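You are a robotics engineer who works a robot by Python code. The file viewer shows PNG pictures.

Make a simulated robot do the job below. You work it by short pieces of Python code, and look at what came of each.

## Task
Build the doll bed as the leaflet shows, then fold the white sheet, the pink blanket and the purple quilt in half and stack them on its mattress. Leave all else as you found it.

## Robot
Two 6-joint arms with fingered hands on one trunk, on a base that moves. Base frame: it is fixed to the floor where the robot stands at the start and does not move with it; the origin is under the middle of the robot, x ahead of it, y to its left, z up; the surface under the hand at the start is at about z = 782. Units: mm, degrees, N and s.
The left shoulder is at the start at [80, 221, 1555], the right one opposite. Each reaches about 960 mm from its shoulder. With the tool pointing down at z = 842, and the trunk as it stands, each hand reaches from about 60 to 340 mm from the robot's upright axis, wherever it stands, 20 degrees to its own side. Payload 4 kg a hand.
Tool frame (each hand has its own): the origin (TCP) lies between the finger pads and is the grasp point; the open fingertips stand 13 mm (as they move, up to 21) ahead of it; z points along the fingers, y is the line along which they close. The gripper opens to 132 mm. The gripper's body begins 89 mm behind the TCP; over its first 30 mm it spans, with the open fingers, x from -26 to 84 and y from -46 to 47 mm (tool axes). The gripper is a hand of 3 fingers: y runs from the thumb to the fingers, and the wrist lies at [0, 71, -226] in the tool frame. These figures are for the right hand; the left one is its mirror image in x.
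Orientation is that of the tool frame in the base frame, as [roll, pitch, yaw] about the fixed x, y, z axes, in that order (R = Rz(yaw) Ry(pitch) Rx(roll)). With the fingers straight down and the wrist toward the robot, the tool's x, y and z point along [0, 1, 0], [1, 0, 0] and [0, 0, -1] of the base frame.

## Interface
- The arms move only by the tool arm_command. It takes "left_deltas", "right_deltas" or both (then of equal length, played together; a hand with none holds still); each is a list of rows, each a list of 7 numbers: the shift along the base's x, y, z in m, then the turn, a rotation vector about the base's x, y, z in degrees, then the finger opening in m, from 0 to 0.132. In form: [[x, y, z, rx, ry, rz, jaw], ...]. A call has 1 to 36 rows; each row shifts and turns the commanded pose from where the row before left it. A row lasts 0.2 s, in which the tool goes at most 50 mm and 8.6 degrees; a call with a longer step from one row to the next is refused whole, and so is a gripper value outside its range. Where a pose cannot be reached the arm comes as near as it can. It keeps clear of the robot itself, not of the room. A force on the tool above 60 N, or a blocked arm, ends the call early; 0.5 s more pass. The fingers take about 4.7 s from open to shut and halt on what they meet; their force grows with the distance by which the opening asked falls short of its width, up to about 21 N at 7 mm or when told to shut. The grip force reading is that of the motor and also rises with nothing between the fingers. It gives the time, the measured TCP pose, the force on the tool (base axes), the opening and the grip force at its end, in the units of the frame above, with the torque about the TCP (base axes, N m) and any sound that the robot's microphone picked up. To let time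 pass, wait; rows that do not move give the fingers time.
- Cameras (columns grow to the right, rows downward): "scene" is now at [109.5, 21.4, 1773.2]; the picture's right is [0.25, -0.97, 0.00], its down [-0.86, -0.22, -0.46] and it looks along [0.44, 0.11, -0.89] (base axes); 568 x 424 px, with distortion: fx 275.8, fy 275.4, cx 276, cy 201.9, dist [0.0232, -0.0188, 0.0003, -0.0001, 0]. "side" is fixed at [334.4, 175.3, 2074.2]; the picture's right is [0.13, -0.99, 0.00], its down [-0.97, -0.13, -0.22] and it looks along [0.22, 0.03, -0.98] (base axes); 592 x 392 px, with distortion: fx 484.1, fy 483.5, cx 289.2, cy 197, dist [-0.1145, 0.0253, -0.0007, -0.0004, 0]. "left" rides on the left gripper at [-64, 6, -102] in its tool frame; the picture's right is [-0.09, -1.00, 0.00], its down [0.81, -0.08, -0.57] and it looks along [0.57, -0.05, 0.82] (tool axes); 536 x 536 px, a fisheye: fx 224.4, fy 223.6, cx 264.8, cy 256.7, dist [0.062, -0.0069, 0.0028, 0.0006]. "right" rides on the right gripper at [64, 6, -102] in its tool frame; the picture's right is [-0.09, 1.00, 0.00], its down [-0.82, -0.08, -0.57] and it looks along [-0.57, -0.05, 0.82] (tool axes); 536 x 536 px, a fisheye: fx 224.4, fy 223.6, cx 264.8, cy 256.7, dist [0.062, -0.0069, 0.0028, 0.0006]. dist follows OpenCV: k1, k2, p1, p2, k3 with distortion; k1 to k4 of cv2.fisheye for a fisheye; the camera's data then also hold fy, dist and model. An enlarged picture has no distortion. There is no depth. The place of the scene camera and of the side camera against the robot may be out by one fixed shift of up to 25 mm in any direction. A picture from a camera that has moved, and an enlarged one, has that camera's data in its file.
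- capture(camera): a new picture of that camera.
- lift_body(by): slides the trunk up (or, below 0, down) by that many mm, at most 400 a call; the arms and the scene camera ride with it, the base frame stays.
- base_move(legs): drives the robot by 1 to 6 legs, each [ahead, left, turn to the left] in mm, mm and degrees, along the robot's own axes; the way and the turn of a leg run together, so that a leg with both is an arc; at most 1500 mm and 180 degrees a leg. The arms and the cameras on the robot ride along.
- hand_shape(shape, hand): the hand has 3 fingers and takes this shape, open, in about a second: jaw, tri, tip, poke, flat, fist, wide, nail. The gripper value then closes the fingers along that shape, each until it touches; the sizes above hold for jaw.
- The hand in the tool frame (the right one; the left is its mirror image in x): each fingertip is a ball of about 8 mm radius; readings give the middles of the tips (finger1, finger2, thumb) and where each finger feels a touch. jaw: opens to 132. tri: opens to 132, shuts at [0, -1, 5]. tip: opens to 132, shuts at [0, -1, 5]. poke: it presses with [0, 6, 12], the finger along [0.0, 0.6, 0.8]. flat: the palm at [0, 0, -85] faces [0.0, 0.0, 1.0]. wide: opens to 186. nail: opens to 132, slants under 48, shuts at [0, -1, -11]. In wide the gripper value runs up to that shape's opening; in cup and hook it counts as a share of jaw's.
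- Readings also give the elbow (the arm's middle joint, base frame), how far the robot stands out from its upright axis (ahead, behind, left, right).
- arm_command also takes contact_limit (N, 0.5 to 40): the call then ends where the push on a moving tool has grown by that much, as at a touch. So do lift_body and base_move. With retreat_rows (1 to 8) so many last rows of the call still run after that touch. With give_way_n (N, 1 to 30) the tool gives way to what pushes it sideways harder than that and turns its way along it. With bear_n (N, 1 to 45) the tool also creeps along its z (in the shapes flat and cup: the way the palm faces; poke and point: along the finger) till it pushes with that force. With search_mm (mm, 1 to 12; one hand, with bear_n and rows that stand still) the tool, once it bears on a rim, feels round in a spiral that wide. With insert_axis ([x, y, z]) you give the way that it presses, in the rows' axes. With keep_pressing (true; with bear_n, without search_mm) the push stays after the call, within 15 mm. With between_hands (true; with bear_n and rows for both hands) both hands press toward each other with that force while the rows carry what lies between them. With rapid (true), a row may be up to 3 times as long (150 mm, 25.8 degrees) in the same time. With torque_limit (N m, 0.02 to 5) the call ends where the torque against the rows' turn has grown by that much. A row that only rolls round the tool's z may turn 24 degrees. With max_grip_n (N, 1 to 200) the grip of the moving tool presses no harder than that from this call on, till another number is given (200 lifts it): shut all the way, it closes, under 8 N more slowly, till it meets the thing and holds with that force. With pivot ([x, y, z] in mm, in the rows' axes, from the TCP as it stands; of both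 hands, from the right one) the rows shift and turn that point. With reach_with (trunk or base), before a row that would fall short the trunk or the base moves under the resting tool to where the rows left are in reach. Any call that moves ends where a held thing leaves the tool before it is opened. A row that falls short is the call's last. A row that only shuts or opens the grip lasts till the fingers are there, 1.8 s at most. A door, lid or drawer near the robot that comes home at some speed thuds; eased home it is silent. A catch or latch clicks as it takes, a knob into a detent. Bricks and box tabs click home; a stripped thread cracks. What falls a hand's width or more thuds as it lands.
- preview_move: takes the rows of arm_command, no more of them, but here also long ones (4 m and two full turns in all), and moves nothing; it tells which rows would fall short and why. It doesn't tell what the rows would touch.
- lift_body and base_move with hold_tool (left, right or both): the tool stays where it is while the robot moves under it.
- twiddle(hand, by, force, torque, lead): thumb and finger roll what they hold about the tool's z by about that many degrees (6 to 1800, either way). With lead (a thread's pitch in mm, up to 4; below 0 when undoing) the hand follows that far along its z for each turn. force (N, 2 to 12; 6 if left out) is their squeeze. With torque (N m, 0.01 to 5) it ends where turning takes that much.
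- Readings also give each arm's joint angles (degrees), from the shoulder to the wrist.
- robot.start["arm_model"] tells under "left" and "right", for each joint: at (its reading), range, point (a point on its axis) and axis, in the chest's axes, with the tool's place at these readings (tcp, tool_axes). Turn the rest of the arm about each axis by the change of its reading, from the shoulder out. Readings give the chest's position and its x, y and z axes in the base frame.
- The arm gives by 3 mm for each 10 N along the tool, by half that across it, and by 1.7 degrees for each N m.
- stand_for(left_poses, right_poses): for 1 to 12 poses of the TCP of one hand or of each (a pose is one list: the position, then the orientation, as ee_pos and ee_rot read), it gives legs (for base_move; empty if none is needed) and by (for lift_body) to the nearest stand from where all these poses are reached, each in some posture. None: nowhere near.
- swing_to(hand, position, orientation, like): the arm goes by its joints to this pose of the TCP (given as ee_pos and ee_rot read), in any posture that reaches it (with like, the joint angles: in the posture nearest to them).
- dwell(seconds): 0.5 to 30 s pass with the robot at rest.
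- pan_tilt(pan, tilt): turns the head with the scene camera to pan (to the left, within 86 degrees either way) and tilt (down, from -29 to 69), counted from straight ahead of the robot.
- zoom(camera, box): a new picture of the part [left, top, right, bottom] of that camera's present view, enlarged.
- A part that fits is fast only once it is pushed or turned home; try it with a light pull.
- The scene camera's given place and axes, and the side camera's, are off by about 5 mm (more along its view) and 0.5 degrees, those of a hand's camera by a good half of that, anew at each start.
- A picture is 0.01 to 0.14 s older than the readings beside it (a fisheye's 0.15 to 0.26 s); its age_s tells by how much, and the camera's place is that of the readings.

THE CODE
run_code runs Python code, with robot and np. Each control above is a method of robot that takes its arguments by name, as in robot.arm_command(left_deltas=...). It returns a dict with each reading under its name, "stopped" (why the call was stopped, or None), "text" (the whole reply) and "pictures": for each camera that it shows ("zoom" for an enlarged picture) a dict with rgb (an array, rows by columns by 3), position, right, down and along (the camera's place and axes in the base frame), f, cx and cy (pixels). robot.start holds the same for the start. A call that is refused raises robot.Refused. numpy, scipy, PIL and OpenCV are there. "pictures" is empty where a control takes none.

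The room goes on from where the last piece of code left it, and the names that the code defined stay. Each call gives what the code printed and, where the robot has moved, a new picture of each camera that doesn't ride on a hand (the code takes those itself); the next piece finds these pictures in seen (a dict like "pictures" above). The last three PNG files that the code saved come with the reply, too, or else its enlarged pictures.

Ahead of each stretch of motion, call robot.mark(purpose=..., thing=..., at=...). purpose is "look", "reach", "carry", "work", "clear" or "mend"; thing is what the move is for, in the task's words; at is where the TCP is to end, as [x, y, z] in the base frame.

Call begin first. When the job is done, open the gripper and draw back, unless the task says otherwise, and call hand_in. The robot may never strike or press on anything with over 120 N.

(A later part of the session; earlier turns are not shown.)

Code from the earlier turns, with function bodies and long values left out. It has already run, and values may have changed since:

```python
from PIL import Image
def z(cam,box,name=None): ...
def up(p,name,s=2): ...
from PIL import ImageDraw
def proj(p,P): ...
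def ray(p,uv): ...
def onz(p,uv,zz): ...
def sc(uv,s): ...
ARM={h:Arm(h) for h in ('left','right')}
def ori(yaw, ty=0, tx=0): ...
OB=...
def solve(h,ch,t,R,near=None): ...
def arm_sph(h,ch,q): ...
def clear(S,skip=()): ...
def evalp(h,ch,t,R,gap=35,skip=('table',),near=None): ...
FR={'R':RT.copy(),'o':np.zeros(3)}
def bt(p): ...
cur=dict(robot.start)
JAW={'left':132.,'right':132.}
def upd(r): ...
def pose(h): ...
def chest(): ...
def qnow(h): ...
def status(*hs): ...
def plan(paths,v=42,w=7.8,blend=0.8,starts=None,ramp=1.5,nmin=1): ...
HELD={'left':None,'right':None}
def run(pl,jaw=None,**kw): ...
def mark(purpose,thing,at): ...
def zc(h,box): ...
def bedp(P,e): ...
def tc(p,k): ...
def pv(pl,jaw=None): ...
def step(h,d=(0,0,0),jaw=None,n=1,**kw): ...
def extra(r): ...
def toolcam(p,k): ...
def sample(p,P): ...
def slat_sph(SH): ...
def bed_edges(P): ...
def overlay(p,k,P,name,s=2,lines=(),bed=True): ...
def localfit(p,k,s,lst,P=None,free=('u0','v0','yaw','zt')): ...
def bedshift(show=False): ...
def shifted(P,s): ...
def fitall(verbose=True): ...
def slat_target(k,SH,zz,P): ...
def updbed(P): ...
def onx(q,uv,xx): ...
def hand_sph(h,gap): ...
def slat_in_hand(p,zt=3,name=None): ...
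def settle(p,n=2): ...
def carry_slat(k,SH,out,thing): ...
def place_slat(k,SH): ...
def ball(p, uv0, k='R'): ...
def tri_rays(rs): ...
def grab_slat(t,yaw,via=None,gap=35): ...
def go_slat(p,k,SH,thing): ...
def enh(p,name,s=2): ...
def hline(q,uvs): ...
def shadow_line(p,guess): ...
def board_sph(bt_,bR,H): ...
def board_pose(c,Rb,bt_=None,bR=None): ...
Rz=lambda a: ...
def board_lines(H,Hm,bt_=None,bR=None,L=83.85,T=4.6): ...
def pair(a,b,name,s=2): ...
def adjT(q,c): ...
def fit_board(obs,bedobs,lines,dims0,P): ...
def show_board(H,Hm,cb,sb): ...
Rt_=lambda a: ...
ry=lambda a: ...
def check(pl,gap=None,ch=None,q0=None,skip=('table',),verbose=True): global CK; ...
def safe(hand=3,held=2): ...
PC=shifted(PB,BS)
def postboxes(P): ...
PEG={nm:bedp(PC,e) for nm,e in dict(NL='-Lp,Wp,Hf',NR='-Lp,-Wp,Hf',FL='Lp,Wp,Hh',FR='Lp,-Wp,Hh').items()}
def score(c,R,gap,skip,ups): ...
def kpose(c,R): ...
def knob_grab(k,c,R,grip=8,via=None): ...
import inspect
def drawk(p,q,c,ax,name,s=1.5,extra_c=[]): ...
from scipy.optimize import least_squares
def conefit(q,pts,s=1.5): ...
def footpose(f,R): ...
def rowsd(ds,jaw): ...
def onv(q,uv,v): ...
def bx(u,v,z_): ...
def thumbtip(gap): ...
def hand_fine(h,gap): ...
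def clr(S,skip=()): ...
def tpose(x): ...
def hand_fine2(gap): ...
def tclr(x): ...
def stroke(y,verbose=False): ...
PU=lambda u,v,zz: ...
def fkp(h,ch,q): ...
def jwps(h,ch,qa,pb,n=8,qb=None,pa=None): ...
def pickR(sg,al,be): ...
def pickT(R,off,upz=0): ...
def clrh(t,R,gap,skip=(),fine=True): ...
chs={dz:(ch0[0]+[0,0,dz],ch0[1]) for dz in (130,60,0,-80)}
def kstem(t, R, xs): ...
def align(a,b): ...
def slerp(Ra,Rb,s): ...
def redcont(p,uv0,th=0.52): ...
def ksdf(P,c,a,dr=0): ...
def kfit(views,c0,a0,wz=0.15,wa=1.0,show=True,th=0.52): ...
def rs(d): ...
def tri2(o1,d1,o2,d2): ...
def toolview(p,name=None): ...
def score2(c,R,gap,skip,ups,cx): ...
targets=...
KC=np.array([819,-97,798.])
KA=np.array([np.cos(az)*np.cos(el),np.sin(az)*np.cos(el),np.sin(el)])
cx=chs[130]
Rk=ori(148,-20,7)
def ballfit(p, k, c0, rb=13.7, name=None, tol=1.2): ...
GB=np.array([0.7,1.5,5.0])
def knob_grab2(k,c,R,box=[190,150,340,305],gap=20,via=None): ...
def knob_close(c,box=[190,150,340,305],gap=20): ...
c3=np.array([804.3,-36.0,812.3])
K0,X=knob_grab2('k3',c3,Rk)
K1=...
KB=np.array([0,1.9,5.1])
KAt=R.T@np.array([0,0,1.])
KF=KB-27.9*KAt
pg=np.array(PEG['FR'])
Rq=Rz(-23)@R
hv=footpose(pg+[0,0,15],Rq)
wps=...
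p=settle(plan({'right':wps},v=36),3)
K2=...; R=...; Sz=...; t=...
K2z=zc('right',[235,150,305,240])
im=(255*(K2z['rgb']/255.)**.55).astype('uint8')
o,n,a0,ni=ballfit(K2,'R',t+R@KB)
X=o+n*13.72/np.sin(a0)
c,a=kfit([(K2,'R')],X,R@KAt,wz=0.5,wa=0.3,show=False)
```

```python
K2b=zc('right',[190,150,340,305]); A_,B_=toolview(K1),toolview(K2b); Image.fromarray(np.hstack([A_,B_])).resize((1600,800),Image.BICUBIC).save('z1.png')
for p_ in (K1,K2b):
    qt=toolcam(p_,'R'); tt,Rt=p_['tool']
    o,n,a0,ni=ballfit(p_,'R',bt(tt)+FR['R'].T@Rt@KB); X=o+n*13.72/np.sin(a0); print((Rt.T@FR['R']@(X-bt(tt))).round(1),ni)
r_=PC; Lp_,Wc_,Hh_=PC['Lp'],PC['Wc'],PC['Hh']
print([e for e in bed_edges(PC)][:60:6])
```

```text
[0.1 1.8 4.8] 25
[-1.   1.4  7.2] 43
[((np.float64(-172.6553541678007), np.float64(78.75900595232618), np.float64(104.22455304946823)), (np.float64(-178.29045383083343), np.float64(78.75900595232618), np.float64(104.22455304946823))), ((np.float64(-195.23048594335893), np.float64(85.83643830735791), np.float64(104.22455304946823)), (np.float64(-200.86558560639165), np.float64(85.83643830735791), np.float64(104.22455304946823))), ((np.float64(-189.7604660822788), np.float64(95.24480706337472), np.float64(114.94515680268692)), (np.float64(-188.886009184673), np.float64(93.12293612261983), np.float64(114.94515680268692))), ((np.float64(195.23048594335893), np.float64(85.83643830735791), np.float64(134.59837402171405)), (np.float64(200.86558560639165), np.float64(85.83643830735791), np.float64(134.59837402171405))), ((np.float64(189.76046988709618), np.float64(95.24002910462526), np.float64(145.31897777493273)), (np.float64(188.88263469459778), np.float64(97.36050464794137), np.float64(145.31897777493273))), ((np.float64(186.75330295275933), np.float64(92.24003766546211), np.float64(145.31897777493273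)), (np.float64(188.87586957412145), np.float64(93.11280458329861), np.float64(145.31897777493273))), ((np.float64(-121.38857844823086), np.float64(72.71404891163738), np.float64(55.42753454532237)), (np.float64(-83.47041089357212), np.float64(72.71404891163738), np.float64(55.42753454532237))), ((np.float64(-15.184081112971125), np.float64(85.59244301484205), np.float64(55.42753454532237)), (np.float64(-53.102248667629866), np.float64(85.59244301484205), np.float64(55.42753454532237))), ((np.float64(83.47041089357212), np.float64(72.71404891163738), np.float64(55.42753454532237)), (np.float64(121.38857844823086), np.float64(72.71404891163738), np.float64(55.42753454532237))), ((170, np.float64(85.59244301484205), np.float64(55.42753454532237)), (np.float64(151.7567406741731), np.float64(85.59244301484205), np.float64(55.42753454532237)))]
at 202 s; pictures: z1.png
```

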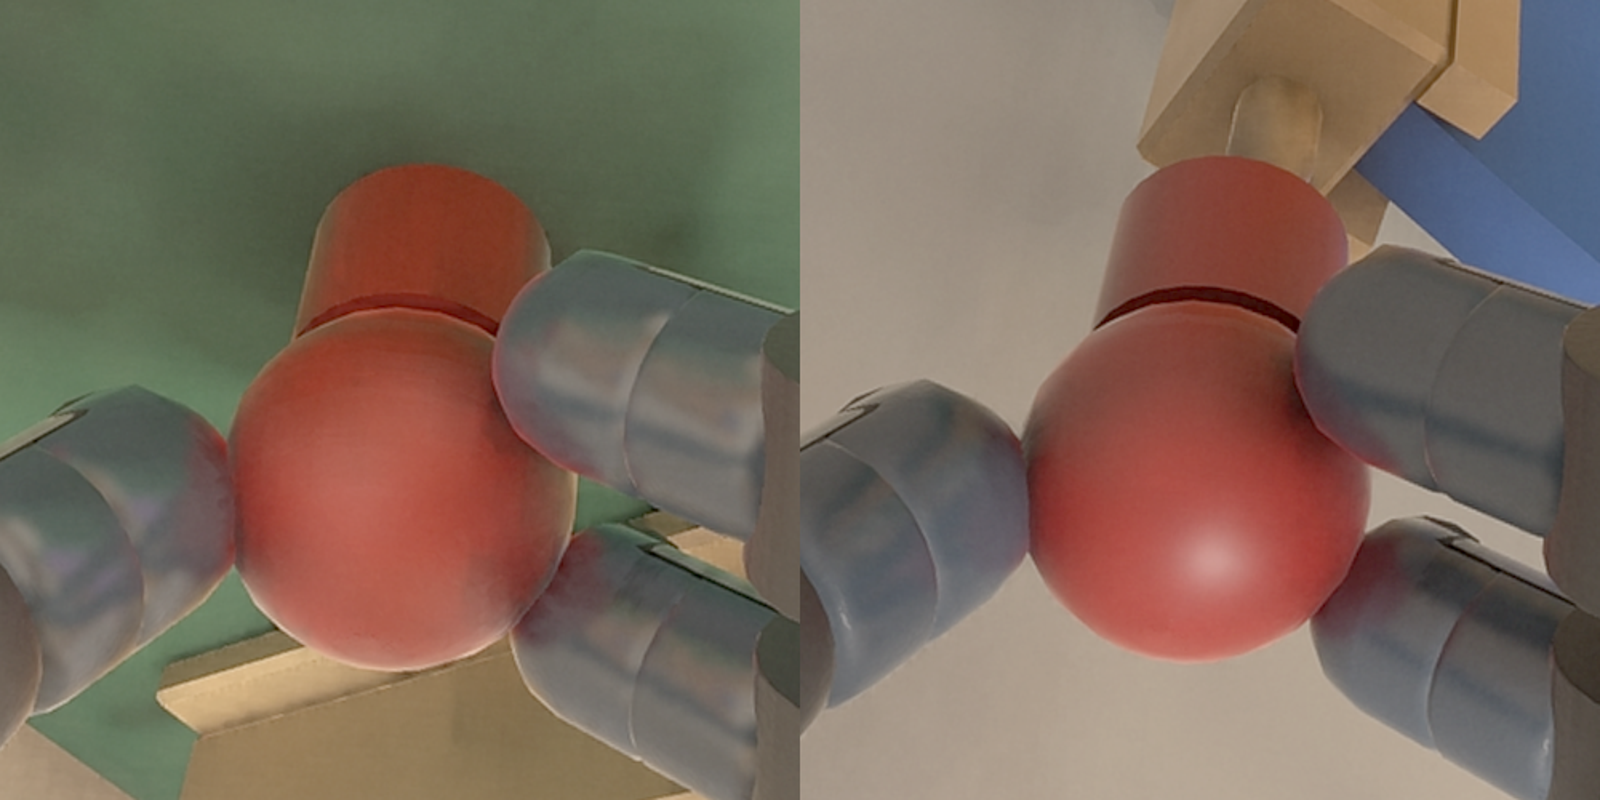

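```python
def B3(a,b,h): return np.array(bedp(PC,(a,b,h)))
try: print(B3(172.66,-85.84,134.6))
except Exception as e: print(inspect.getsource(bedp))
def handfit(obs,side=None,prior=0.15):
    qs_=[(tc(p_,'R'),P,np.array(sc(uv,s))) for p_,s,P,uv in obs]
    def rs(d):
        e=[]
        for q,P,uv in qs_:
            qq=dict(q); qq['position']=q['position']+d; e.append((proj(qq,P)-uv)/q['f']*np.linalg.norm(P-q['position'])/0.3)
        if side is not None: e.append(side(d))
        return np.concatenate(e+[d*prior])
    r=least_squares(rs,np.zeros(3),loss='soft_l1'); print('delta',r.x.round(2),(r.fun*0.3).round(1)); return r.x
obs=[(K2z,2,B3(172.66,-85.84,134.6),(827,382)),(K2z,2,B3(172.66,-78.76,134.6),(931,434)),(K2z,2,B3(178.29,-78.76,134.6),(877,501)),(K2z,2,B3(178.29,-85.84,134.6),(776,448)),(K2z,2,pg,(566,479)),
     (K2,2,B3(172.66,-95.9,66.87),(609,166)),(K2,2,B3(172.66,-88.7,66.87),(649,190)),(K2,2,B3(151.76,-72.7,55.4),(797,92))]
d1=handfit(obs)
qs=tc(Sz,'S'); pts=[(602,213),(640,172),(680,153),(720,148),(760,156),(800,181)]; Ds=np.array([ray(qs,sc(u,2)) for u in pts]); cb=t+R@KB
def side(d):
    v=cb+d+[0.5,0,0]-qs['position']; return (np.linalg.norm(v-Ds*(Ds@v)[:,None],axis=1)-13.72)/0.5
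d2=handfit(obs,side)
print('foot rel peg',(t+R@KF+d1-pg).round(1),(t+R@KF+d2-pg).round(1))
qq=tc(K2z,'R'); qq['position']=qq['position']+d2
zf=(t+R@KF+d2)[2]; P=np.array([onz(qq,sc(u,2),zf) for u in [(340,645),(375,600),(440,568),(510,560),(580,575),(640,612),(680,665)]])
r=least_squares(lambda x:np.linalg.norm(P[:,:2]-x,axis=1)-10.5,pg[:2]); print('rim centre rel peg',(r.x-pg[:2]).round(1),r.fun.round(2))
```

```text
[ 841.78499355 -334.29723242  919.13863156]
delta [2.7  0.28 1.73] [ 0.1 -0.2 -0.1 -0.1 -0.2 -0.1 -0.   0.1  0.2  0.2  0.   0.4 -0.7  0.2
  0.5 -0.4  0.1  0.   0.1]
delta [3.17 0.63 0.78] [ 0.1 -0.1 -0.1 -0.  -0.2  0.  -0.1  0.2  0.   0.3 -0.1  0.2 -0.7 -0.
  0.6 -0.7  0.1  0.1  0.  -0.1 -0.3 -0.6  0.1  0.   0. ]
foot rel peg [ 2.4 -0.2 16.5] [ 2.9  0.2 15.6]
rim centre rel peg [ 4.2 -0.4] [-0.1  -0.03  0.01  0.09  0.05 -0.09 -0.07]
at 202 s; pictures: none, as the robot has not moved
```

```python
mark('work','red knob',footpose(pg,Rq)[0]); t0,_=pose('right')
r=upd(robot.arm_command(right_deltas=rowsd([(-1.5,-0.1,-1.5),(-1.5,-0.1,-1.5)]+[(0,0,0)]*3,20))); t,R=pose('right'); print('moved',(t-t0).round(1),cur['right_grasp_force'])
K2z=zc('right',[235,150,305,240]); Sz=z('side',[450,88,490,122])
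def drawpts(p,k,d,items,name,s=2,gam=.55):
    q=tc(p,k); q['position']=q['position']+d; im=Image.fromarray((255*(p['rgb']/255.)**gam).astype('uint8')).resize((p['rgb'].shape[1]*s,p['rgb'].shape[0]*s),Image.BICUBIC); dr=ImageDraw.Draw(im); a=np.linspace(0,2*np.pi,40)
    for it in items:
        if len(it)==3: P=np.array(it[0])+it[1]*np.c_[np.cos(a),np.sin(a),0*a]; col=it[2]
        else: P=np.array(it[0]); col=it[1]
        for u in (proj(q,P)+.5)*s-.5: dr.ellipse([u[0]-1.5,u[1]-1.5,u[0]+1.5,u[1]+1.5],fill=col)
    im.save(name)
ck=[o[2] for o in obs]
drawpts(K2z,'R',d2,[(ck,(0,0,255)),(pg,3.9,(0,255,0)),(pg+[0,0,13.3],10.5,(0,255,255))],'z1.png')
drawk(Sz,tc(Sz,'S'),pg+[0,-0,13.3+27.3],[0,0,1],'z2.png',s=2)
```

```text
moved [-2.8  0.3 -3. ] 4.4
at 203 s; pictures: scene, side, z1.png, z2.png
```

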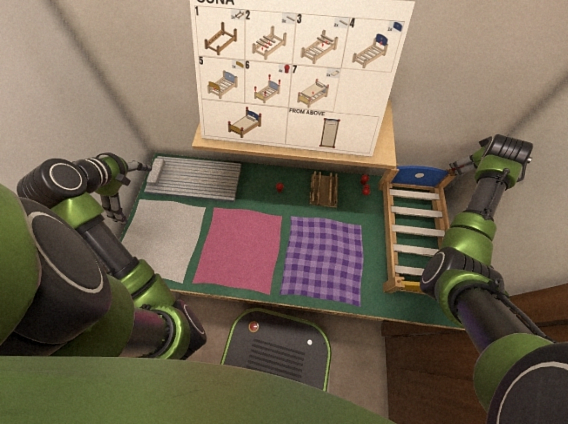

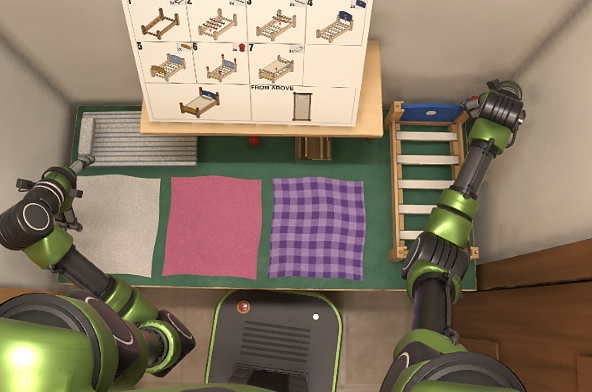

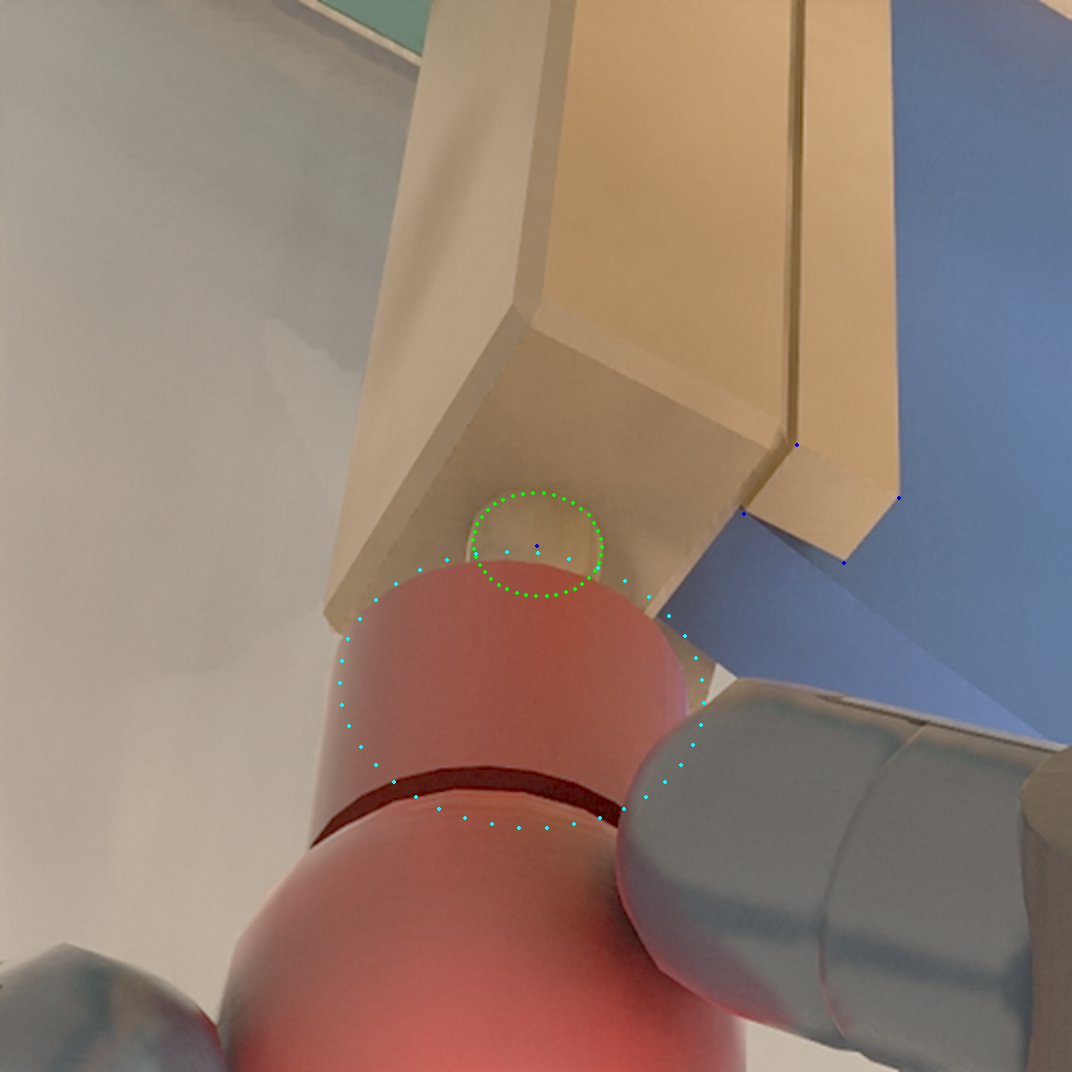

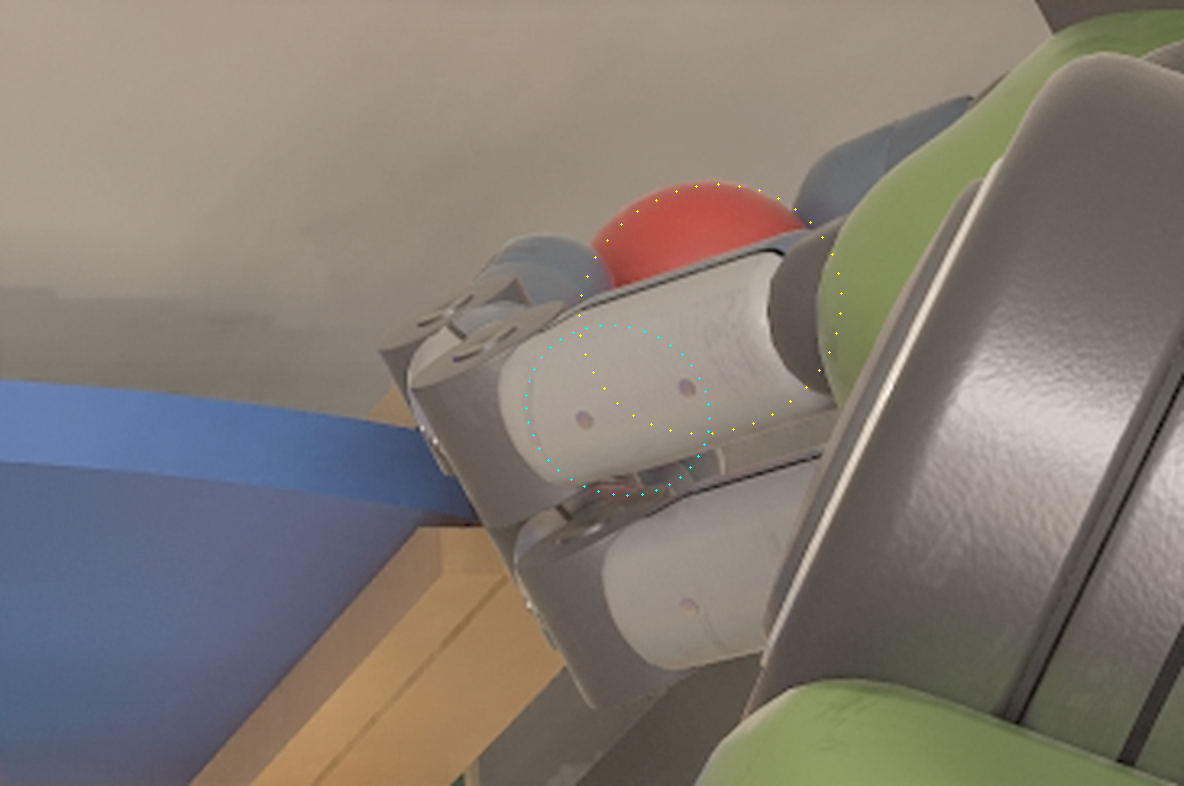

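```python
t0,_=pose('right')
r=upd(robot.arm_command(right_deltas=rowsd([(-0.5,0,-0.8),(-0.3,0,-0.8)]+[(0,0,-1)]*5+[(0,0,-1.5)]*4+[(0,0,0)]*2,20),contact_limit=3)); status('right'); print(extra(r)[2:])
t,R=pose('right'); print('moved',(t-t0).round(1))
K2z=zc('right',[235,150,305,240]); drawpts(K2z,'R',d2,[(ck,(0,0,255)),(pg,10.5,(0,255,255))],'z1.png')
```

```text
t 205.5 stopped None
right [ 851.  -345.9  952.3] yaw 122.5 zax [ 0.349  0.093 -0.932] F [0.2 0.4 2.9] gap 21.7 grip 5.0 q [  20.   29.   67.  -12.  -47. -138.]
['right_touch: [[8.2, 12.0, 5.5], [-8.7, 13.4, 6.2], [-0.5, -12.1, 4.9]]']
moved [ -1.2  -0.1 -11.5]
at 206 s; pictures: scene, side, z1.png
```

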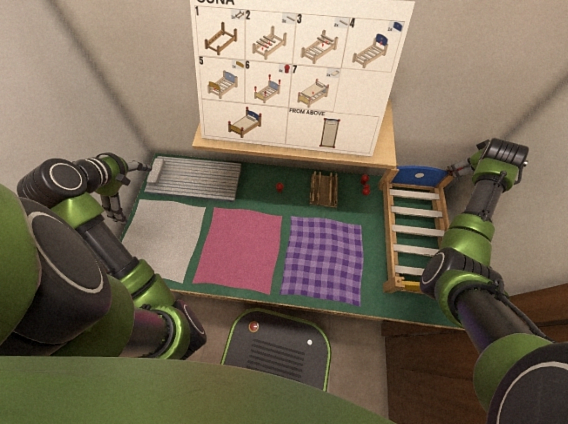

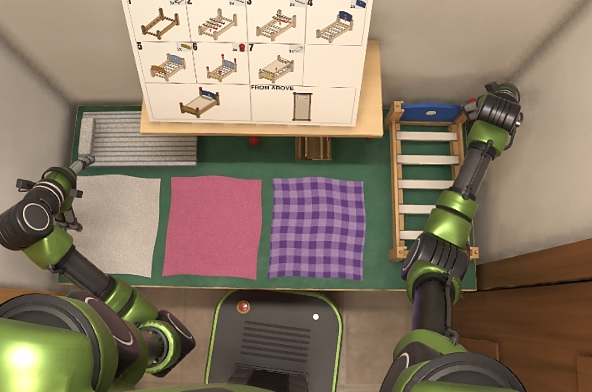

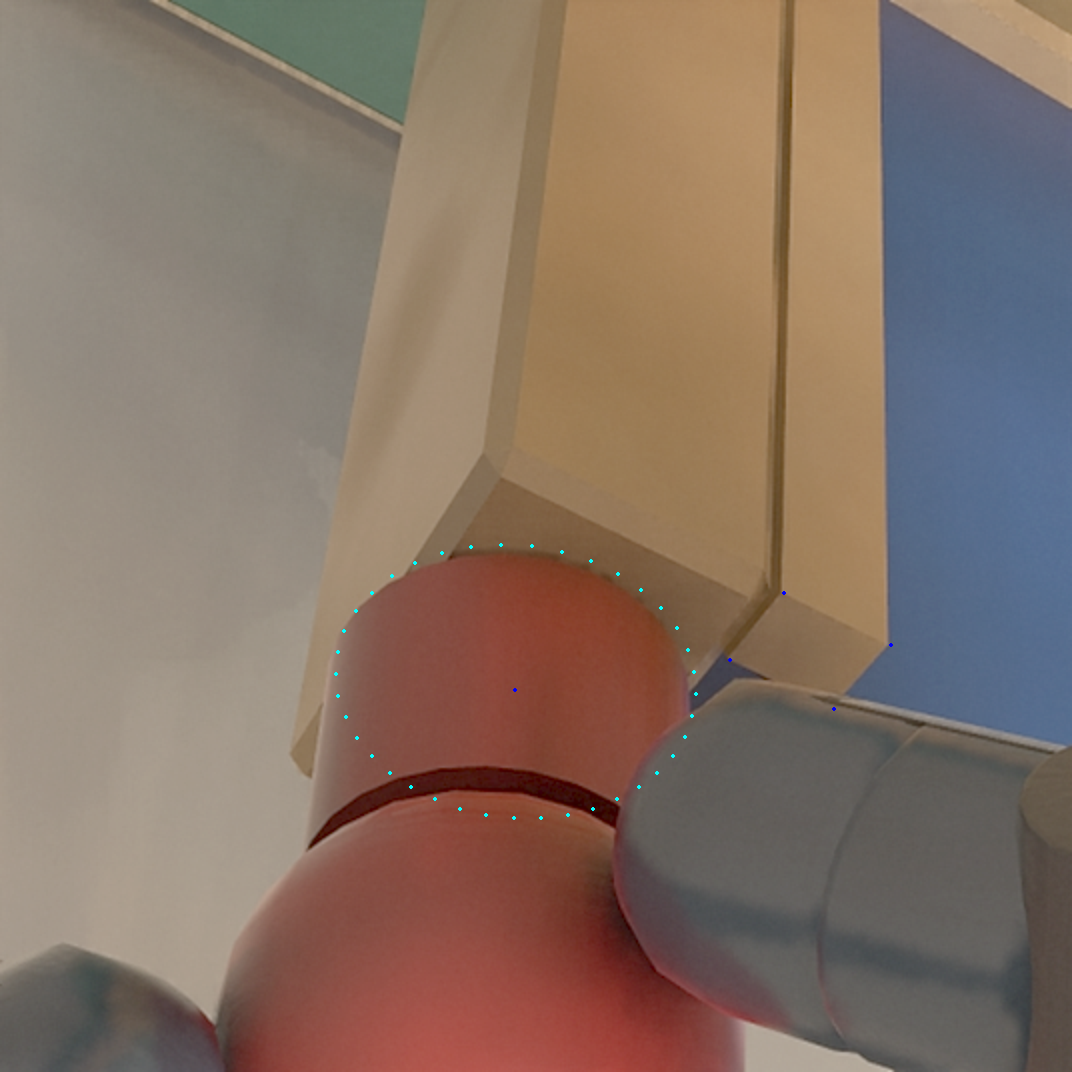

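```python
OB['kFR']=bx((pg[0]-14,pg[0]+14),(pg[1]-14,pg[1]+14),(919,961)); HELD['right']=None
GB=np.array([0.5,1.8,5.0])
for nm,Rp_ in [('A',ori(258,30,-8)),('A2',ori(248,30,-8)),('B',ori(57,-31,-7))]:
    Ru=align(KA,np.array([0,0,1.]))@Rp_; print(nm,solve('right',cx,KC-Rp_@GB,Rp_).round(0),(Rp_.T@KA).round(2))
    for post in ('NL','NR','FL'):
      for psi in range(-180,180,15):
        R=Rz(psi)@Ru; c=np.array(PEG[post])+[0,0,28]; t=c-R@GB
        cl=min(clrh(t+d,R,34,('table',),False) for d in (np.zeros(3),np.array([0,0,20]),-R[:,2]*30))
        if cl[0]<3: continue
        s=[]
        for dz in (130,0):
            q=solve('right',chs[dz],t,R); s.append(None if q is None else (round(ARM['right'].margin(q)),round(q[4]),round(q[5]),round(clear(arm_sph('right',chs[dz],q))[0])))
        if any(x and x[0]>4 and x[3]>10 for x in s): print('  ',post,psi,'zaz',round(np.degrees(np.arctan2(R[1,2],R[0,2]))),round(cl[0]),cl[1],s)
```

```text
A [ -1.  17.  60.  39. -51.  69.] [-0.8   0.08 -0.59]
   NL -105 zaz 73 16 pNL11 [(11, -87, 161, 44), (-8, -98, 180, 39)]
   NL -90 zaz 88 12 foot6 [(16, -96, 156, 17), (-4, -107, 176, 13)]
   NR 105 zaz -77 12 foot6 [(10, -105, -13, 108), (0, -115, -34, 95)]
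   NR 120 zaz -62 9 foot11 [(5, -88, -22, 106), (7, -99, -41, 106)]
   FL -165 zaz 13 9 head23 [(35, -42, -71, 24), (38, -61, -84, 21)]
   FL -150 zaz 28 9 head23 [(36, -34, -103, 59), (39, -55, -106, 52)]
   FL -135 zaz 43 12 head23 [(33, -36, -139, 103), (43, -55, -129, 46)]
   FL -120 zaz 58 15 pFL11 [(6, -44, -166, 105), (23, -60, -149, 43)]
   FL -105 zaz 73 11 back27 [(-2, -53, 174, 72), (6, -67, -166, 62)]
A2 [ -4.  17.  60.  32. -44.  83.] [-0.79  0.25 -0.56]
   NL -120 zaz 64 11 foot23 [(-4, -80, 176, 65), (6, -93, -166, 61)]
   NL -90 zaz 94 10 foot6 [(7, -98, 165, 12), (-5, -110, -177, 9)]
   NR 105 zaz -71 10 foot6 [(10, -99, -6, 111), (3, -112, -25, 103)]
   FL -165 zaz 19 4 head23 [(35, -45, -74, 34), (38, -64, -83, 32)]
   FL -150 zaz 34 5 head23 [(38, -40, -104, 74), (41, -61, -104, 50)]
   FL -135 zaz 49 8 head23 [(38, -42, -134, 118), (46, -62, -124, 43)]
   FL -120 zaz 64 12 head23 [(14, -49, -158, 91), (30, -66, -142, 50)]
   FL -105 zaz 79 9 back27 [(-7, -56, -179, 62), (13, -72, -159, 59)]
B [-14.  27.  43. -46. -77. -27.] [ 0.74 -0.28 -0.62]
   NL 60 zaz -127 9 pNL17 [(11, -104, -133, 115), (5, -110, -155, 121)]
   NL 75 zaz -112 8 pNL17 [(12, -95, -136, 164), (13, -101, -157, 151)]
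   NL 90 zaz -97 6 pNL17 [(5, -84, -137, 193), (5, -90, -158, 181)]
   NR 165 zaz -22 5 pNR17 [(10, -96, 35, 25), (10, -102, 56, 19)]
   FL 150 zaz -37 6 pFL17 [(34, -19, 113, 16), (35, -39, 122, 19)]
   FL 165 zaz -22 5 pFL17 [(33, -33, 71, 41), (35, -48, 94, 42)]
at 206 s; pictures: none, as the robot has not moved
```

```python
k1box=OB.pop('k1'); RES={}
leans=[(ty,tx) for ty in (-30,-20,-10,0,10,20,30) for tx in (-20,-10,0,10,20) if np.hypot(ty,tx)<34]
for nm in ('k4','k2','FL','NL','NR'):
    c,sk,ups=targets[nm]
    for le in leans:
        for yaw in range(-180,180,15): RES[nm,le,yaw]=score2(c,ori(yaw,*le),35,sk,ups,cx)
OB['k1']=k1box
for k in ('k4','k2'):
    for P_ in ('FL','NL','NR'):
        L_=[]
        for le in leans:
            a=[(y,RES[k,le,y]) for y in range(-180,180,15) if RES[k,le,y][0]>=8]; b=[(y,RES[P_,le,y]) for y in range(-180,180,15) if RES[P_,le,y][0]>=10]
            if a and b:
                best=min((abs(x[1][1][5]-y[1][1][5])-3*min(x[1][0],y[1][0],20),x[0],round(x[1][0]),int(x[1][1][5]),y[0],round(y[1][0]),int(y[1][1][5])) for x in a for y in b); L_.append((round(best[0]),le,best[1:4],best[4:]))
        print(k,P_); [print('    ',x) for x in sorted(L_)[:6]]
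```

```text
k4 FL
     (-40, (30, 0), (-135, 20, 108), (-120, 19, 92))
     (-40, (30, 10), (-135, 21, 83), (-120, 14, 82))
     (-35, (30, -10), (-105, 14, 75), (-90, 15, 68))
     (-24, (20, 10), (-135, 8, 89), (-120, 16, 89))
     (-22, (20, 0), (-120, 8, 85), (-105, 17, 82))
     (164, (-10, 20), (120, 16, -63), (-165, 13, 139))
k4 NL
     (-31, (0, 20), (135, 15, -81), (90, 14, -91))
     (155, (30, 10), (-135, 21, 83), (120, 25, -132))
     (171, (30, 0), (-120, 15, 80), (120, 18, -136))
     (182, (30, -10), (-105, 14, 75), (135, 16, -148))
     (184, (20, 10), (-135, 8, 89), (105, 22, -120))
     (185, (20, 0), (-120, 8, 85), (105, 15, -124))
k4 NR
     (-38, (30, -10), (-105, 14, 75), (-135, 16, 71))
     (-37, (30, 0), (-120, 15, 80), (-150, 13, 77))
     (-33, (30, 10), (-135, 21, 83), (-150, 16, 68))
     (-23, (20, 0), (-120, 8, 85), (-150, 24, 86))
     (-20, (20, 10), (-150, 9, 116), (-180, 11, 108))
k2 FL
     (-55, (-30, 10), (-180, 44, -150), (150, 20, -155))
     (-52, (-30, -10), (165, 18, -144), (135, 20, -146))
     (-51, (20, 0), (-105, 21, 106), (-120, 22, 97))
     (-47, (-30, 0), (165, 36, -125), (135, 23, -138))
     (-47, (20, 10), (-105, 32, 88), (-120, 16, 89))
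     (-44, (30, 0), (-90, 37, 79), (-120, 19, 92))
k2 NL
     (-58, (20, 20), (-165, 59, -117), (105, 22, -115))
     (-54, (20, 10), (-165, 31, -126), (105, 22, -120))
     (-52, (30, 10), (-150, 47, -140), (120, 25, -132))
     (-45, (10, 10), (-180, 21, -112), (105, 15, -113))
     (-36, (-30, 0), (-165, 14, 153), (-180, 20, 146))
     (-36, (0, 10), (165, 18, -98), (90, 13, -97))
k2 NR
     (-60, (-30, -10), (105, 28, -47), (15, 20, -47))
     (-58, (30, 0), (-75, 34, 60), (-135, 20, 63))
     (-52, (30, -10), (-105, 39, 127), (-180, 20, 136))
     (-49, (20, 0), (-105, 21, 106), (-165, 17, 102))
     (-43, (30, 10), (-90, 46, 62), (-150, 16, 68))
     (-35, (-20, 0), (120, 17, -59), (30, 14, -66))
at 206 s; pictures: none, as the robot has not moved
```

```python
t,R=pose('right'); Rp=ori(256,30,-8); tp=KC-Rp@GB; pre=(tp-Rp[:,2]*34,Rp)
a0=(t-R[:,2]*32+[0,0,6],R); a1=(tp-Rp[:,2]*120+[0,-10,20],Rp)
qa=solve('right',cx,*a0,qnow('right')); qb=solve('right',cx,*a1); print(qa.round(0),qb.round(0))
w0=jwps('right',cx,qa,a1,n=7,qb=qb); print([w[0].round(0) for w in w0])
offs=[(-25,35,0),(-55,45,5),(-70,35,10),(-70,20,15),(-50,5,15),(-25,0,10),(0,0,0)]
wps=[a0]+[(a+o,b) for (a,b),o in zip(w0,offs)]+[pre]; print([w[0].round(0) for w in wps])
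p=settle(plan({'right':wps},w=8.3,v=40),3); check(p,gap=35,skip=('table','kFR')); print(safe())
check({'right':p['right'][3:]},gap=35)
```

```text
[  20.   29.   73.  -10.  -53. -141.] [ -4.   5.  96.  28. -69.  89.]
[array([ 878., -266., 1002.]), array([ 904., -211., 1028.]), array([ 913., -185., 1047.]), array([ 904., -174., 1042.]), array([ 876., -161., 1012.]), array([ 828., -129.,  967.]), array([763., -73., 925.])]
[array([ 840., -349.,  988.]), array([ 853., -231., 1002.]), array([ 849., -166., 1033.]), array([ 843., -150., 1057.]), array([ 834., -154., 1057.]), array([ 826., -156., 1027.]), array([ 803., -129.,  977.]), array([763., -73., 925.]), array([802., -85., 831.])]
right 37 rows; joint margin (30, 17, 1) arm (4.4, 'shelf12', 30) hand (-0.5, 'shelf8', 28) held (999,) dq 9 q end [ -2.  12.  71.  34. -54.  78.]
  arm to arm (276, 29, 5, 4)
False
right 34 rows; joint margin (30, 14, 1) arm (4.4, 'shelf12', 27) hand (-0.5, 'shelf8', 25) held (999,) dq 16 q end [ -2.  12.  71.  34. -54.  78.]
  arm to arm (276, 26, 5, 4)
at 206 s; pictures: none, as the robot has not moved
```

```python
pos=[(820,-280,992),(795,-235,990),(775,-205,982),(760,-185,965),(748,-160,940),(748,-128,900),(770,-97,862)]
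wps=[a0]+[(np.array(a,float),b[1]) for a,b in zip(pos,w0)]+[pre]
p=settle(plan({'right':wps},w=8.3,v=40),3); check(p,gap=35,skip=('table','kFR')); print(safe())
print([round(clrh(a,b,35,[k for k in OB if k!='kFR'])[0]) for a,b in p['right'][:8]])
```

```text
right 36 rows; joint margin (18, 20, 1) arm (29.5, 'shelf12', 30) hand (14.7, 'k117', 32) held (999,) dq 9 q end [ -2.  12.  71.  34. -54.  78.]
  arm to arm (275, 19, 5, 4)
True
[2, 14, 17, 16, 19, 28, 37, 47]
at 206 s; pictures: none, as the robot has not moved
```

```python
mark('clear','red knob',a0[0]); r=step('right',jaw=34); status('right')
Kr=zc('right',[235,150,305,240]); up(Kr,'z3.png',1)
p=settle(plan({'right':wps},w=8.3,v=40),3)
if pv(p,{'right':35}):
    mark('mend','red knob on the table',tp); run(p,jaw={'right':35}); status('right')
    H=zc('right',[190,130,350,300]); o,n,a0_,ni=ballfit(H,'R',KC); X=o+n*(798-o[2])/n[2]; print(X.round(1),ni,np.linalg.norm(X-o)*np.sin(a0_))
    c,a=kfit([(H,'R')],X,KA,wz=0.3,wa=0.2)
    Sz=z('side',[450,88,490,122]); drawk(Sz,tc(Sz,'S'),pg+[0,0,27.5],[0,0,1],'z2.png')
```

```text
t 206.7 stopped None
right [ 851.1 -345.8  951.6] yaw 122.5 zax [ 0.348  0.092 -0.933] F [0.8 0.3 1.9] gap 33.2 grip 0.1 q [  20.   29.   67.  -12.  -47. -138.]
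["right joints allow a turn about the tool's z of: [50.0, -280.0]", 'stops so far: 1']
t 214.0 stopped None
right [800.8 -84.4 831.3] yaw -108.0 zax [ 0.445 -0.256 -0.858] F [0.9 0.2 1.6] gap 35.0 grip 0.1 q [ -2.  12.  73.  34. -55.  78.]
[819.4 -96.1 798. ] 89 13.915427316408637
fit [819.2 -95.9 800. ] [-0.97   0.164  0.182] dr [-0.42] inl 0.99
at 214 s; pictures: scene, side, z3.png, z1.png, z2.png
```

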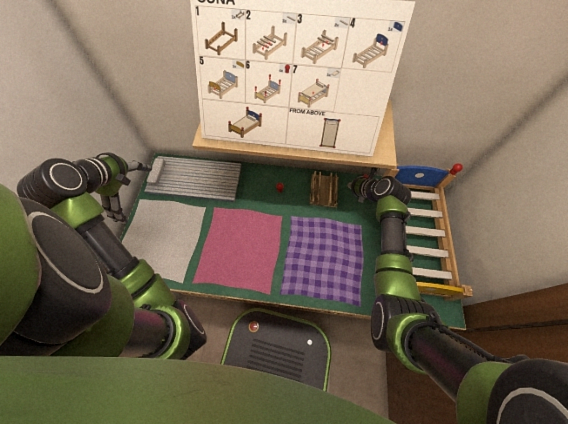

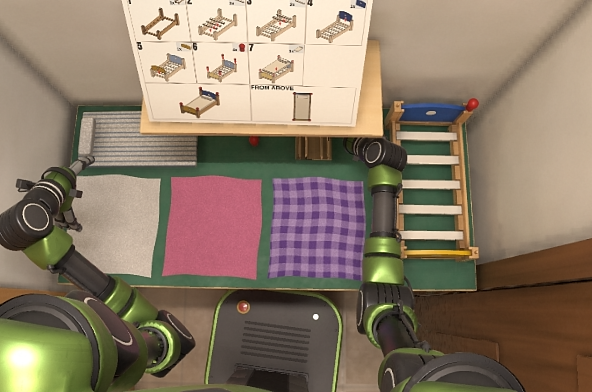

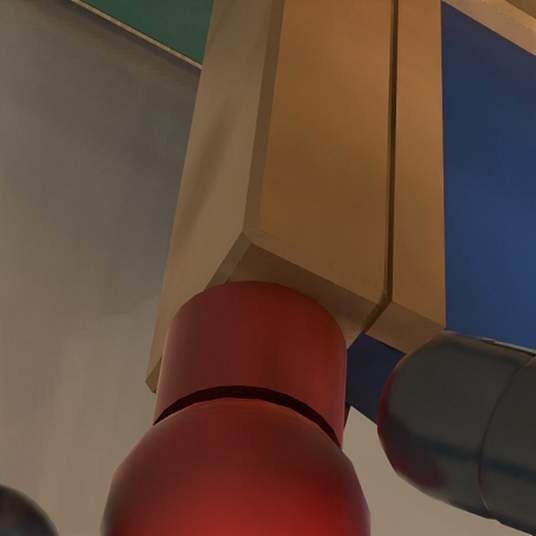

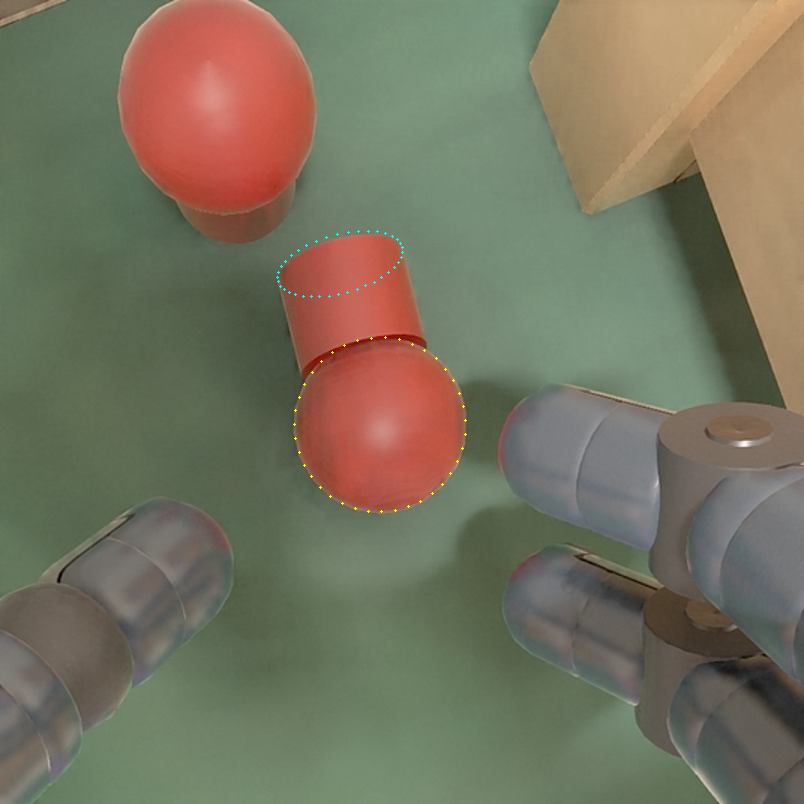

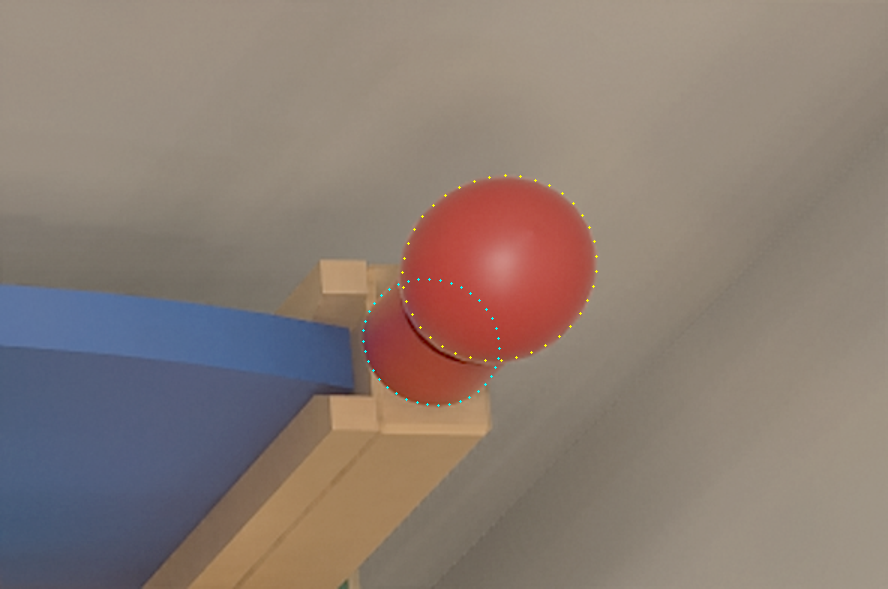

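```python
KC=np.array([819.3,-96.0,798.7]); az=np.radians(170.4); el=np.radians(6.9); KA=np.array([np.cos(az)*np.cos(el),np.sin(az)*np.cos(el),np.sin(el)])
K0,X=knob_grab2('k1',KC,Rp,via=[]); t,R=pose('right')
if np.linalg.norm((R.T@(X-t)-GB)*[1,1,.6])<1.6:
    K1,X1=knob_close(X); Image.fromarray(np.hstack([toolview(K0),toolview(K1)])).resize((1600,800),Image.BICUBIC).save('z1.png')
    for p_ in (K0,K1): kfit([(p_,'R')],X,KA,wz=0.3,wa=0.2,show=False)
```

```text
right 8 rows; joint margin (38, 0, 1) arm (41.6, 'shelf12', 0) hand (11.8, 'railL15', 4) held (999,) dq 3 q end [ -2.  17.  60.  37. -49.  72.]
  arm to arm (286, 0, 5, 4)
["right joints allow a turn about the tool's z of: [50.0, -280.0]", 'stops so far: 1']
t 215.7 stopped None
right [817.8 -93.1 802.4] yaw -107.9 zax [ 0.447 -0.255 -0.857] F [1.3 0.5 1.3] gap 34.1 grip 0.0 q [ -1.  16.  61.  37. -50.  72.]
ball in tool [0.2 2.  4.4] 78 [819.3 -96.1 799. ]
t 217.3 stopped None
right [817.7 -93.2 802.2] yaw -107.9 zax [ 0.447 -0.255 -0.857] F [1.2 0.6 1.4] gap 22.3 grip 7.5 q [ -1.  16.  61.  37. -50.  72.]
['right_touch: [[7.9, 13.0, 5.0], [-8.0, 14.2, 6.0], [-0.8, -11.7, 4.7]]'] [[12.0, 18.0, 3.8], [-11.7, 18.8, 4.9], [-0.3, -17.5, 3.5]]
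ball in tool [0.  1.8 3.7] 56 [818.9 -95.9 799.2]
fit [819.2 -95.9 801.6] [-0.967  0.167  0.195] dr [-0.75] inl 0.93
fit [819.  -95.7 800.7] [-0.959  0.174  0.223] dr [-0.54] inl 0.76
at 217 s; pictures: scene, side, z1.png
```

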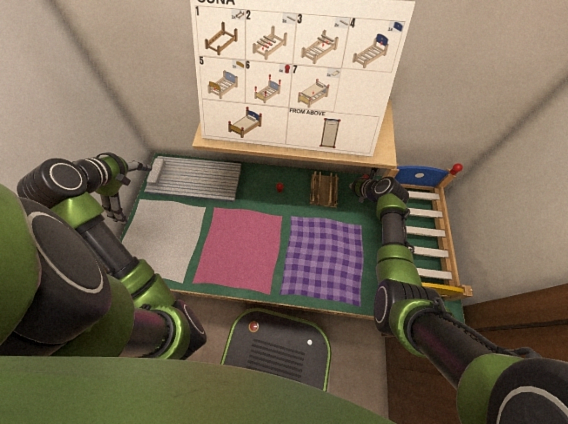

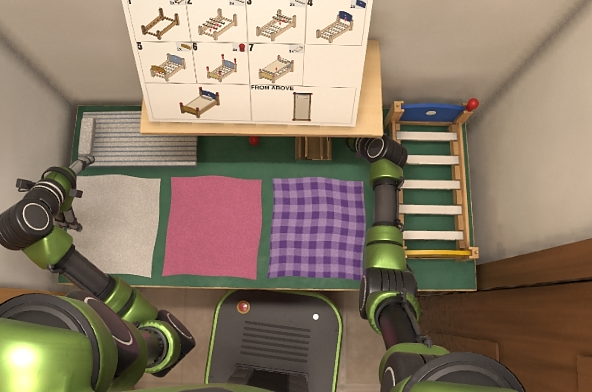

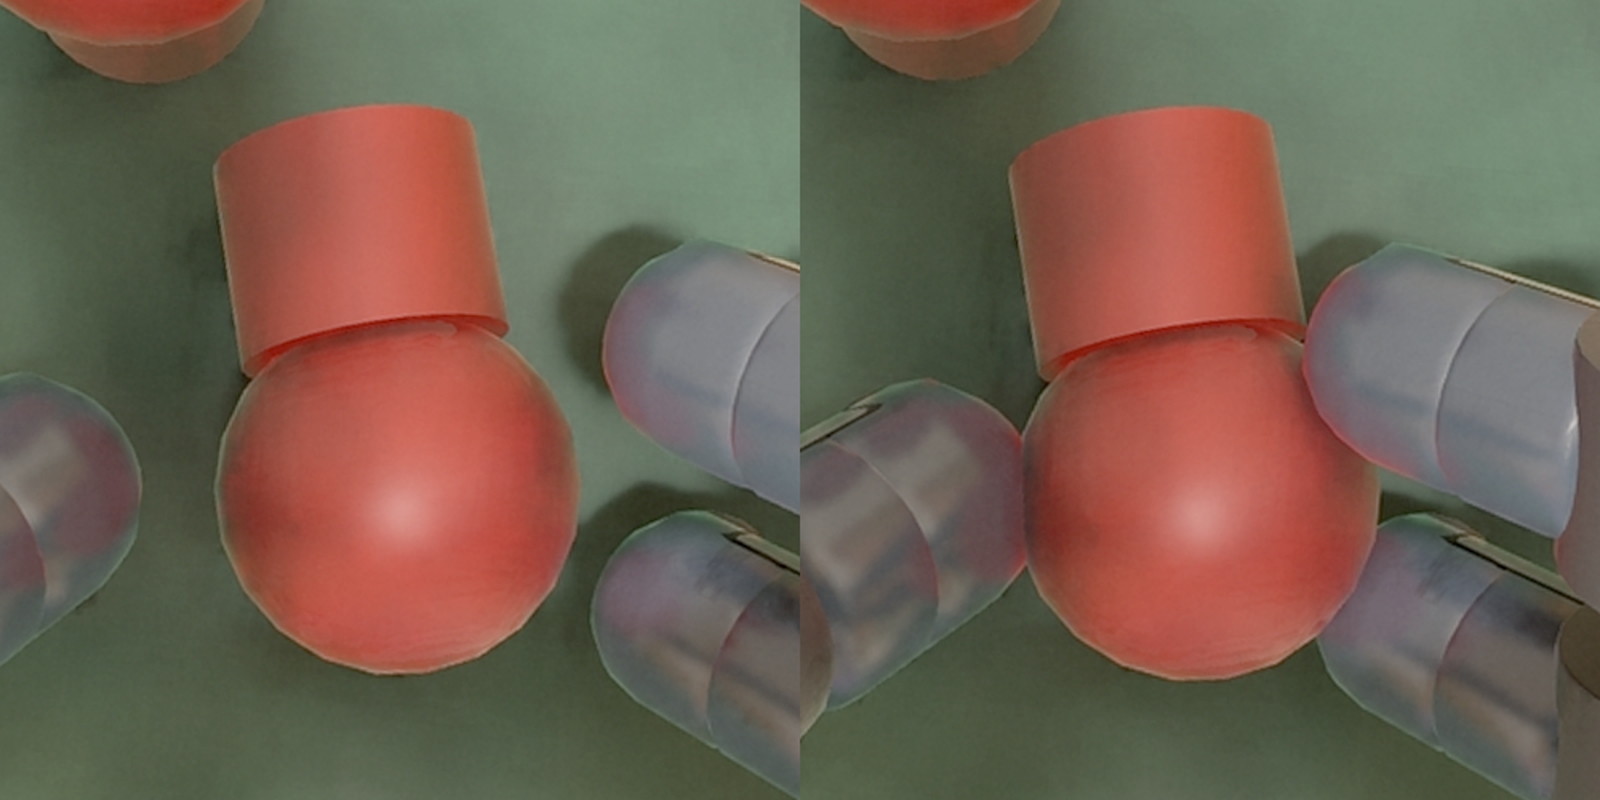

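```python
t,R=pose('right'); az=np.radians(170.0); KA=np.array([np.cos(az)*np.cos(el),np.sin(az)*np.cos(el),np.sin(el)])
KB=np.array([0,1.9,4.4]); KAt=R.T@KA; KF=KB-27.4*KAt; print(KAt)
HELD['right']=np.array([[*KB,14],[*(KB*.35+KF*.65),11.5]]); OB.pop('k1',None)
Ru=align(KA,np.array([0,0,1.]))@R; pg=np.array(PEG['NR'])
for psi in (95,100,105,110,115):
    Rq=Rz(psi)@Ru; e=evalp('right',chest(),*footpose(pg,Rq),22); print(psi,round(np.degrees(np.arctan2(Rq[1,2],Rq[0,2]))),e[0].round(0),round(e[1]),e[2],clrh(*footpose(pg,Rq),34,('table',)),evalp('right',chest(),*footpose(pg+[0,0,30],Rq),22)[0].round(0))
```

```text
[-0.79774682  0.15039478 -0.58393615]
95 -83 [  12.  -10.  101.  -55. -110.   -6.] 5 (113.2, 'foot12') (8.427191808430166, 'foot6') [  12.  -10.  107.  -57. -113.  -11.]
100 -78 [  12.  -13.  104.  -56. -105.   -9.] 10 (109.8, 'foot12') (8.971326391838915, 'foot6') [  12.  -13.  109.  -57. -108.  -13.]
105 -73 [  13.  -15.  106.  -57. -100.  -12.] 10 (108.0, 'foot12') (12.578567308807862, 'foot11') [  13.  -15.  111.  -58. -103.  -16.]
110 -68 [ 14. -18. 108. -57. -95. -15.] 8 (107.7, 'foot12') (11.664527253977202, 'foot11') [ 14. -18. 113. -57. -98. -19.]
115 -63 [ 15. -20. 109. -57. -89. -18.] 6 (108.1, 'foot12') (10.637768772759514, 'foot11') [ 15. -20. 115. -57. -92. -22.]
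at 217 s; pictures: none, as the robot has not moved
```

```python
Rq=Rz(103)@Ru; hv=footpose(pg+[0,0,15],Rq)
wps=[(t+[-10,2,28],R),(np.array([745,-110,900.]),slerp(R,Rq,.12)),(np.array([650,-230,965.]),slerp(R,Rq,.5)),(np.array([530,-325,962.]),slerp(R,Rq,.9)),(hv[0]+[2,2,12],Rq),hv]
p=settle(plan({'right':wps},v=38),3); check(p,gap=22); print(safe())
if safe() and pv(p):
    mark('carry','red knob',footpose(pg,Rq)[0]); run(p); status('right'); t,R=pose('right'); print(cur['right_fingertips'])
    K2=zc('right',[190,110,350,305]); K2b=zc('right',[190,150,340,305]); Cz=z('scene',[450,270,490,305]); Sz=z('side',[455,235,495,269])
    for i,(pp,k) in enumerate([(K2,'R'),(Cz,'C'),(Sz,'S')]): drawk(pp,tc(pp,k),t+R@KB,R@KAt,'z%d.png'%(i+1),extra_c=[(pg,3.9),(pg+[0,0,10.7],1.9)])
    print('foot',(t+R@KF-pg).round(1))
```

```text
right 23 rows; joint margin (-12, 12, 4) arm (0.8, 'shelf12', 3) hand (12.9, 'shelf8', 4) held (6.3, 'foot1', 19) dq 10 q end [  12.  -14.  108.  -57. -104.  -13.]
  arm to arm (269, 19, 5, 4)
False
at 217 s; pictures: none, as the robot has not moved
```

```python
w1=(np.array([740,-112,872.]),R); w2=(np.array([690,-170,905.]),R); w3=(hv[0]+[4,6,20],Rq)
qa=solve('right',cx,*w2,qnow('right')); qb=solve('right',cx,*w3,qa); w0=jwps('right',cx,qa,w3,n=5,qb=qb); print(qa.round(0),[w[0].round(0) for w in w0])
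wps=[(t+[-10,2,25],R),w1,w2]+[(a+[0,0,dz],b) for (a,b),dz in zip(w0,(10,10,8,4,0))]+[hv]
p=settle(plan({'right':wps},v=38),3); check(p,gap=22); print(safe())
```

```text
[ 13.  -3. 102.  36. -75.  74.] [array([ 659., -220.,  897.]), array([ 625., -260.,  900.]), array([ 585., -291.,  910.]), array([ 538., -317.,  927.]), array([ 484., -335.,  953.])]
right 28 rows; joint margin (9, 22, 4) arm (38.1, 'shelf12', 2) hand (14.3, 'railL17', 3) held (6.3, 'foot1', 24) dq 10 q end [  12.  -14.  108.  -57. -104.  -13.]
  arm to arm (269, 24, 5, 4)
True
at 217 s; pictures: none, as the robot has not moved
```

```python
wps=[(t+[-10,2,25],R),w1,w2]+[(a+[0,0,dz],b) for (a,b),dz in zip(w0,(16,22,22,16,0))]+[hv]
p=settle(plan({'right':wps},v=38),3); check(p,gap=22); print(safe())
if safe() and pv(p):
    mark('carry','red knob',footpose(pg,Rq)[0]); run(p); status('right'); t,R=pose('right'); print(cur['right_fingertips'])
    K2=zc('right',[190,110,350,305]); K2b=zc('right',[190,150,340,305]); Cz=z('scene',[450,270,490,305]); Sz=z('side',[455,235,495,269])
    for i,(pp,k) in enumerate([(K2,'R'),(Cz,'C'),(Sz,'S')]): drawk(pp,tc(pp,k),t+R@KB,R@KAt,'z%d.png'%(i+1),extra_c=[(pg,3.9),(pg+[0,0,10.7],1.9)])
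    print('foot',(t+R@KF-pg).round(1))
```

```text
right 28 rows; joint margin (9, 22, 4) arm (38.1, 'shelf12', 2) hand (14.3, 'railL17', 3) held (6.3, 'foot1', 24) dq 10 q end [  12.  -14.  108.  -57. -104.  -13.]
  arm to arm (269, 24, 5, 4)
True
["right joints allow a turn about the tool's z of: [110.0, -110.0]", 'stops so far: 1']
t 223.0 stopped None
right [ 479.3 -341.3  933.8] yaw 9.0 zax [ 0.212 -0.783 -0.585] F [1.5 0.2 0.5] gap 22.3 grip 6.8 q [  13.  -15.  108.  -57. -104.  -13.]
[[12.0, 17.9, 5.0], [-11.7, 18.8, 4.9], [0.2, -18.6, 3.7]]
foot [-0.3  0.  15.3]
at 223 s; pictures: scene, side, z1.png, z2.png, z3.png
```

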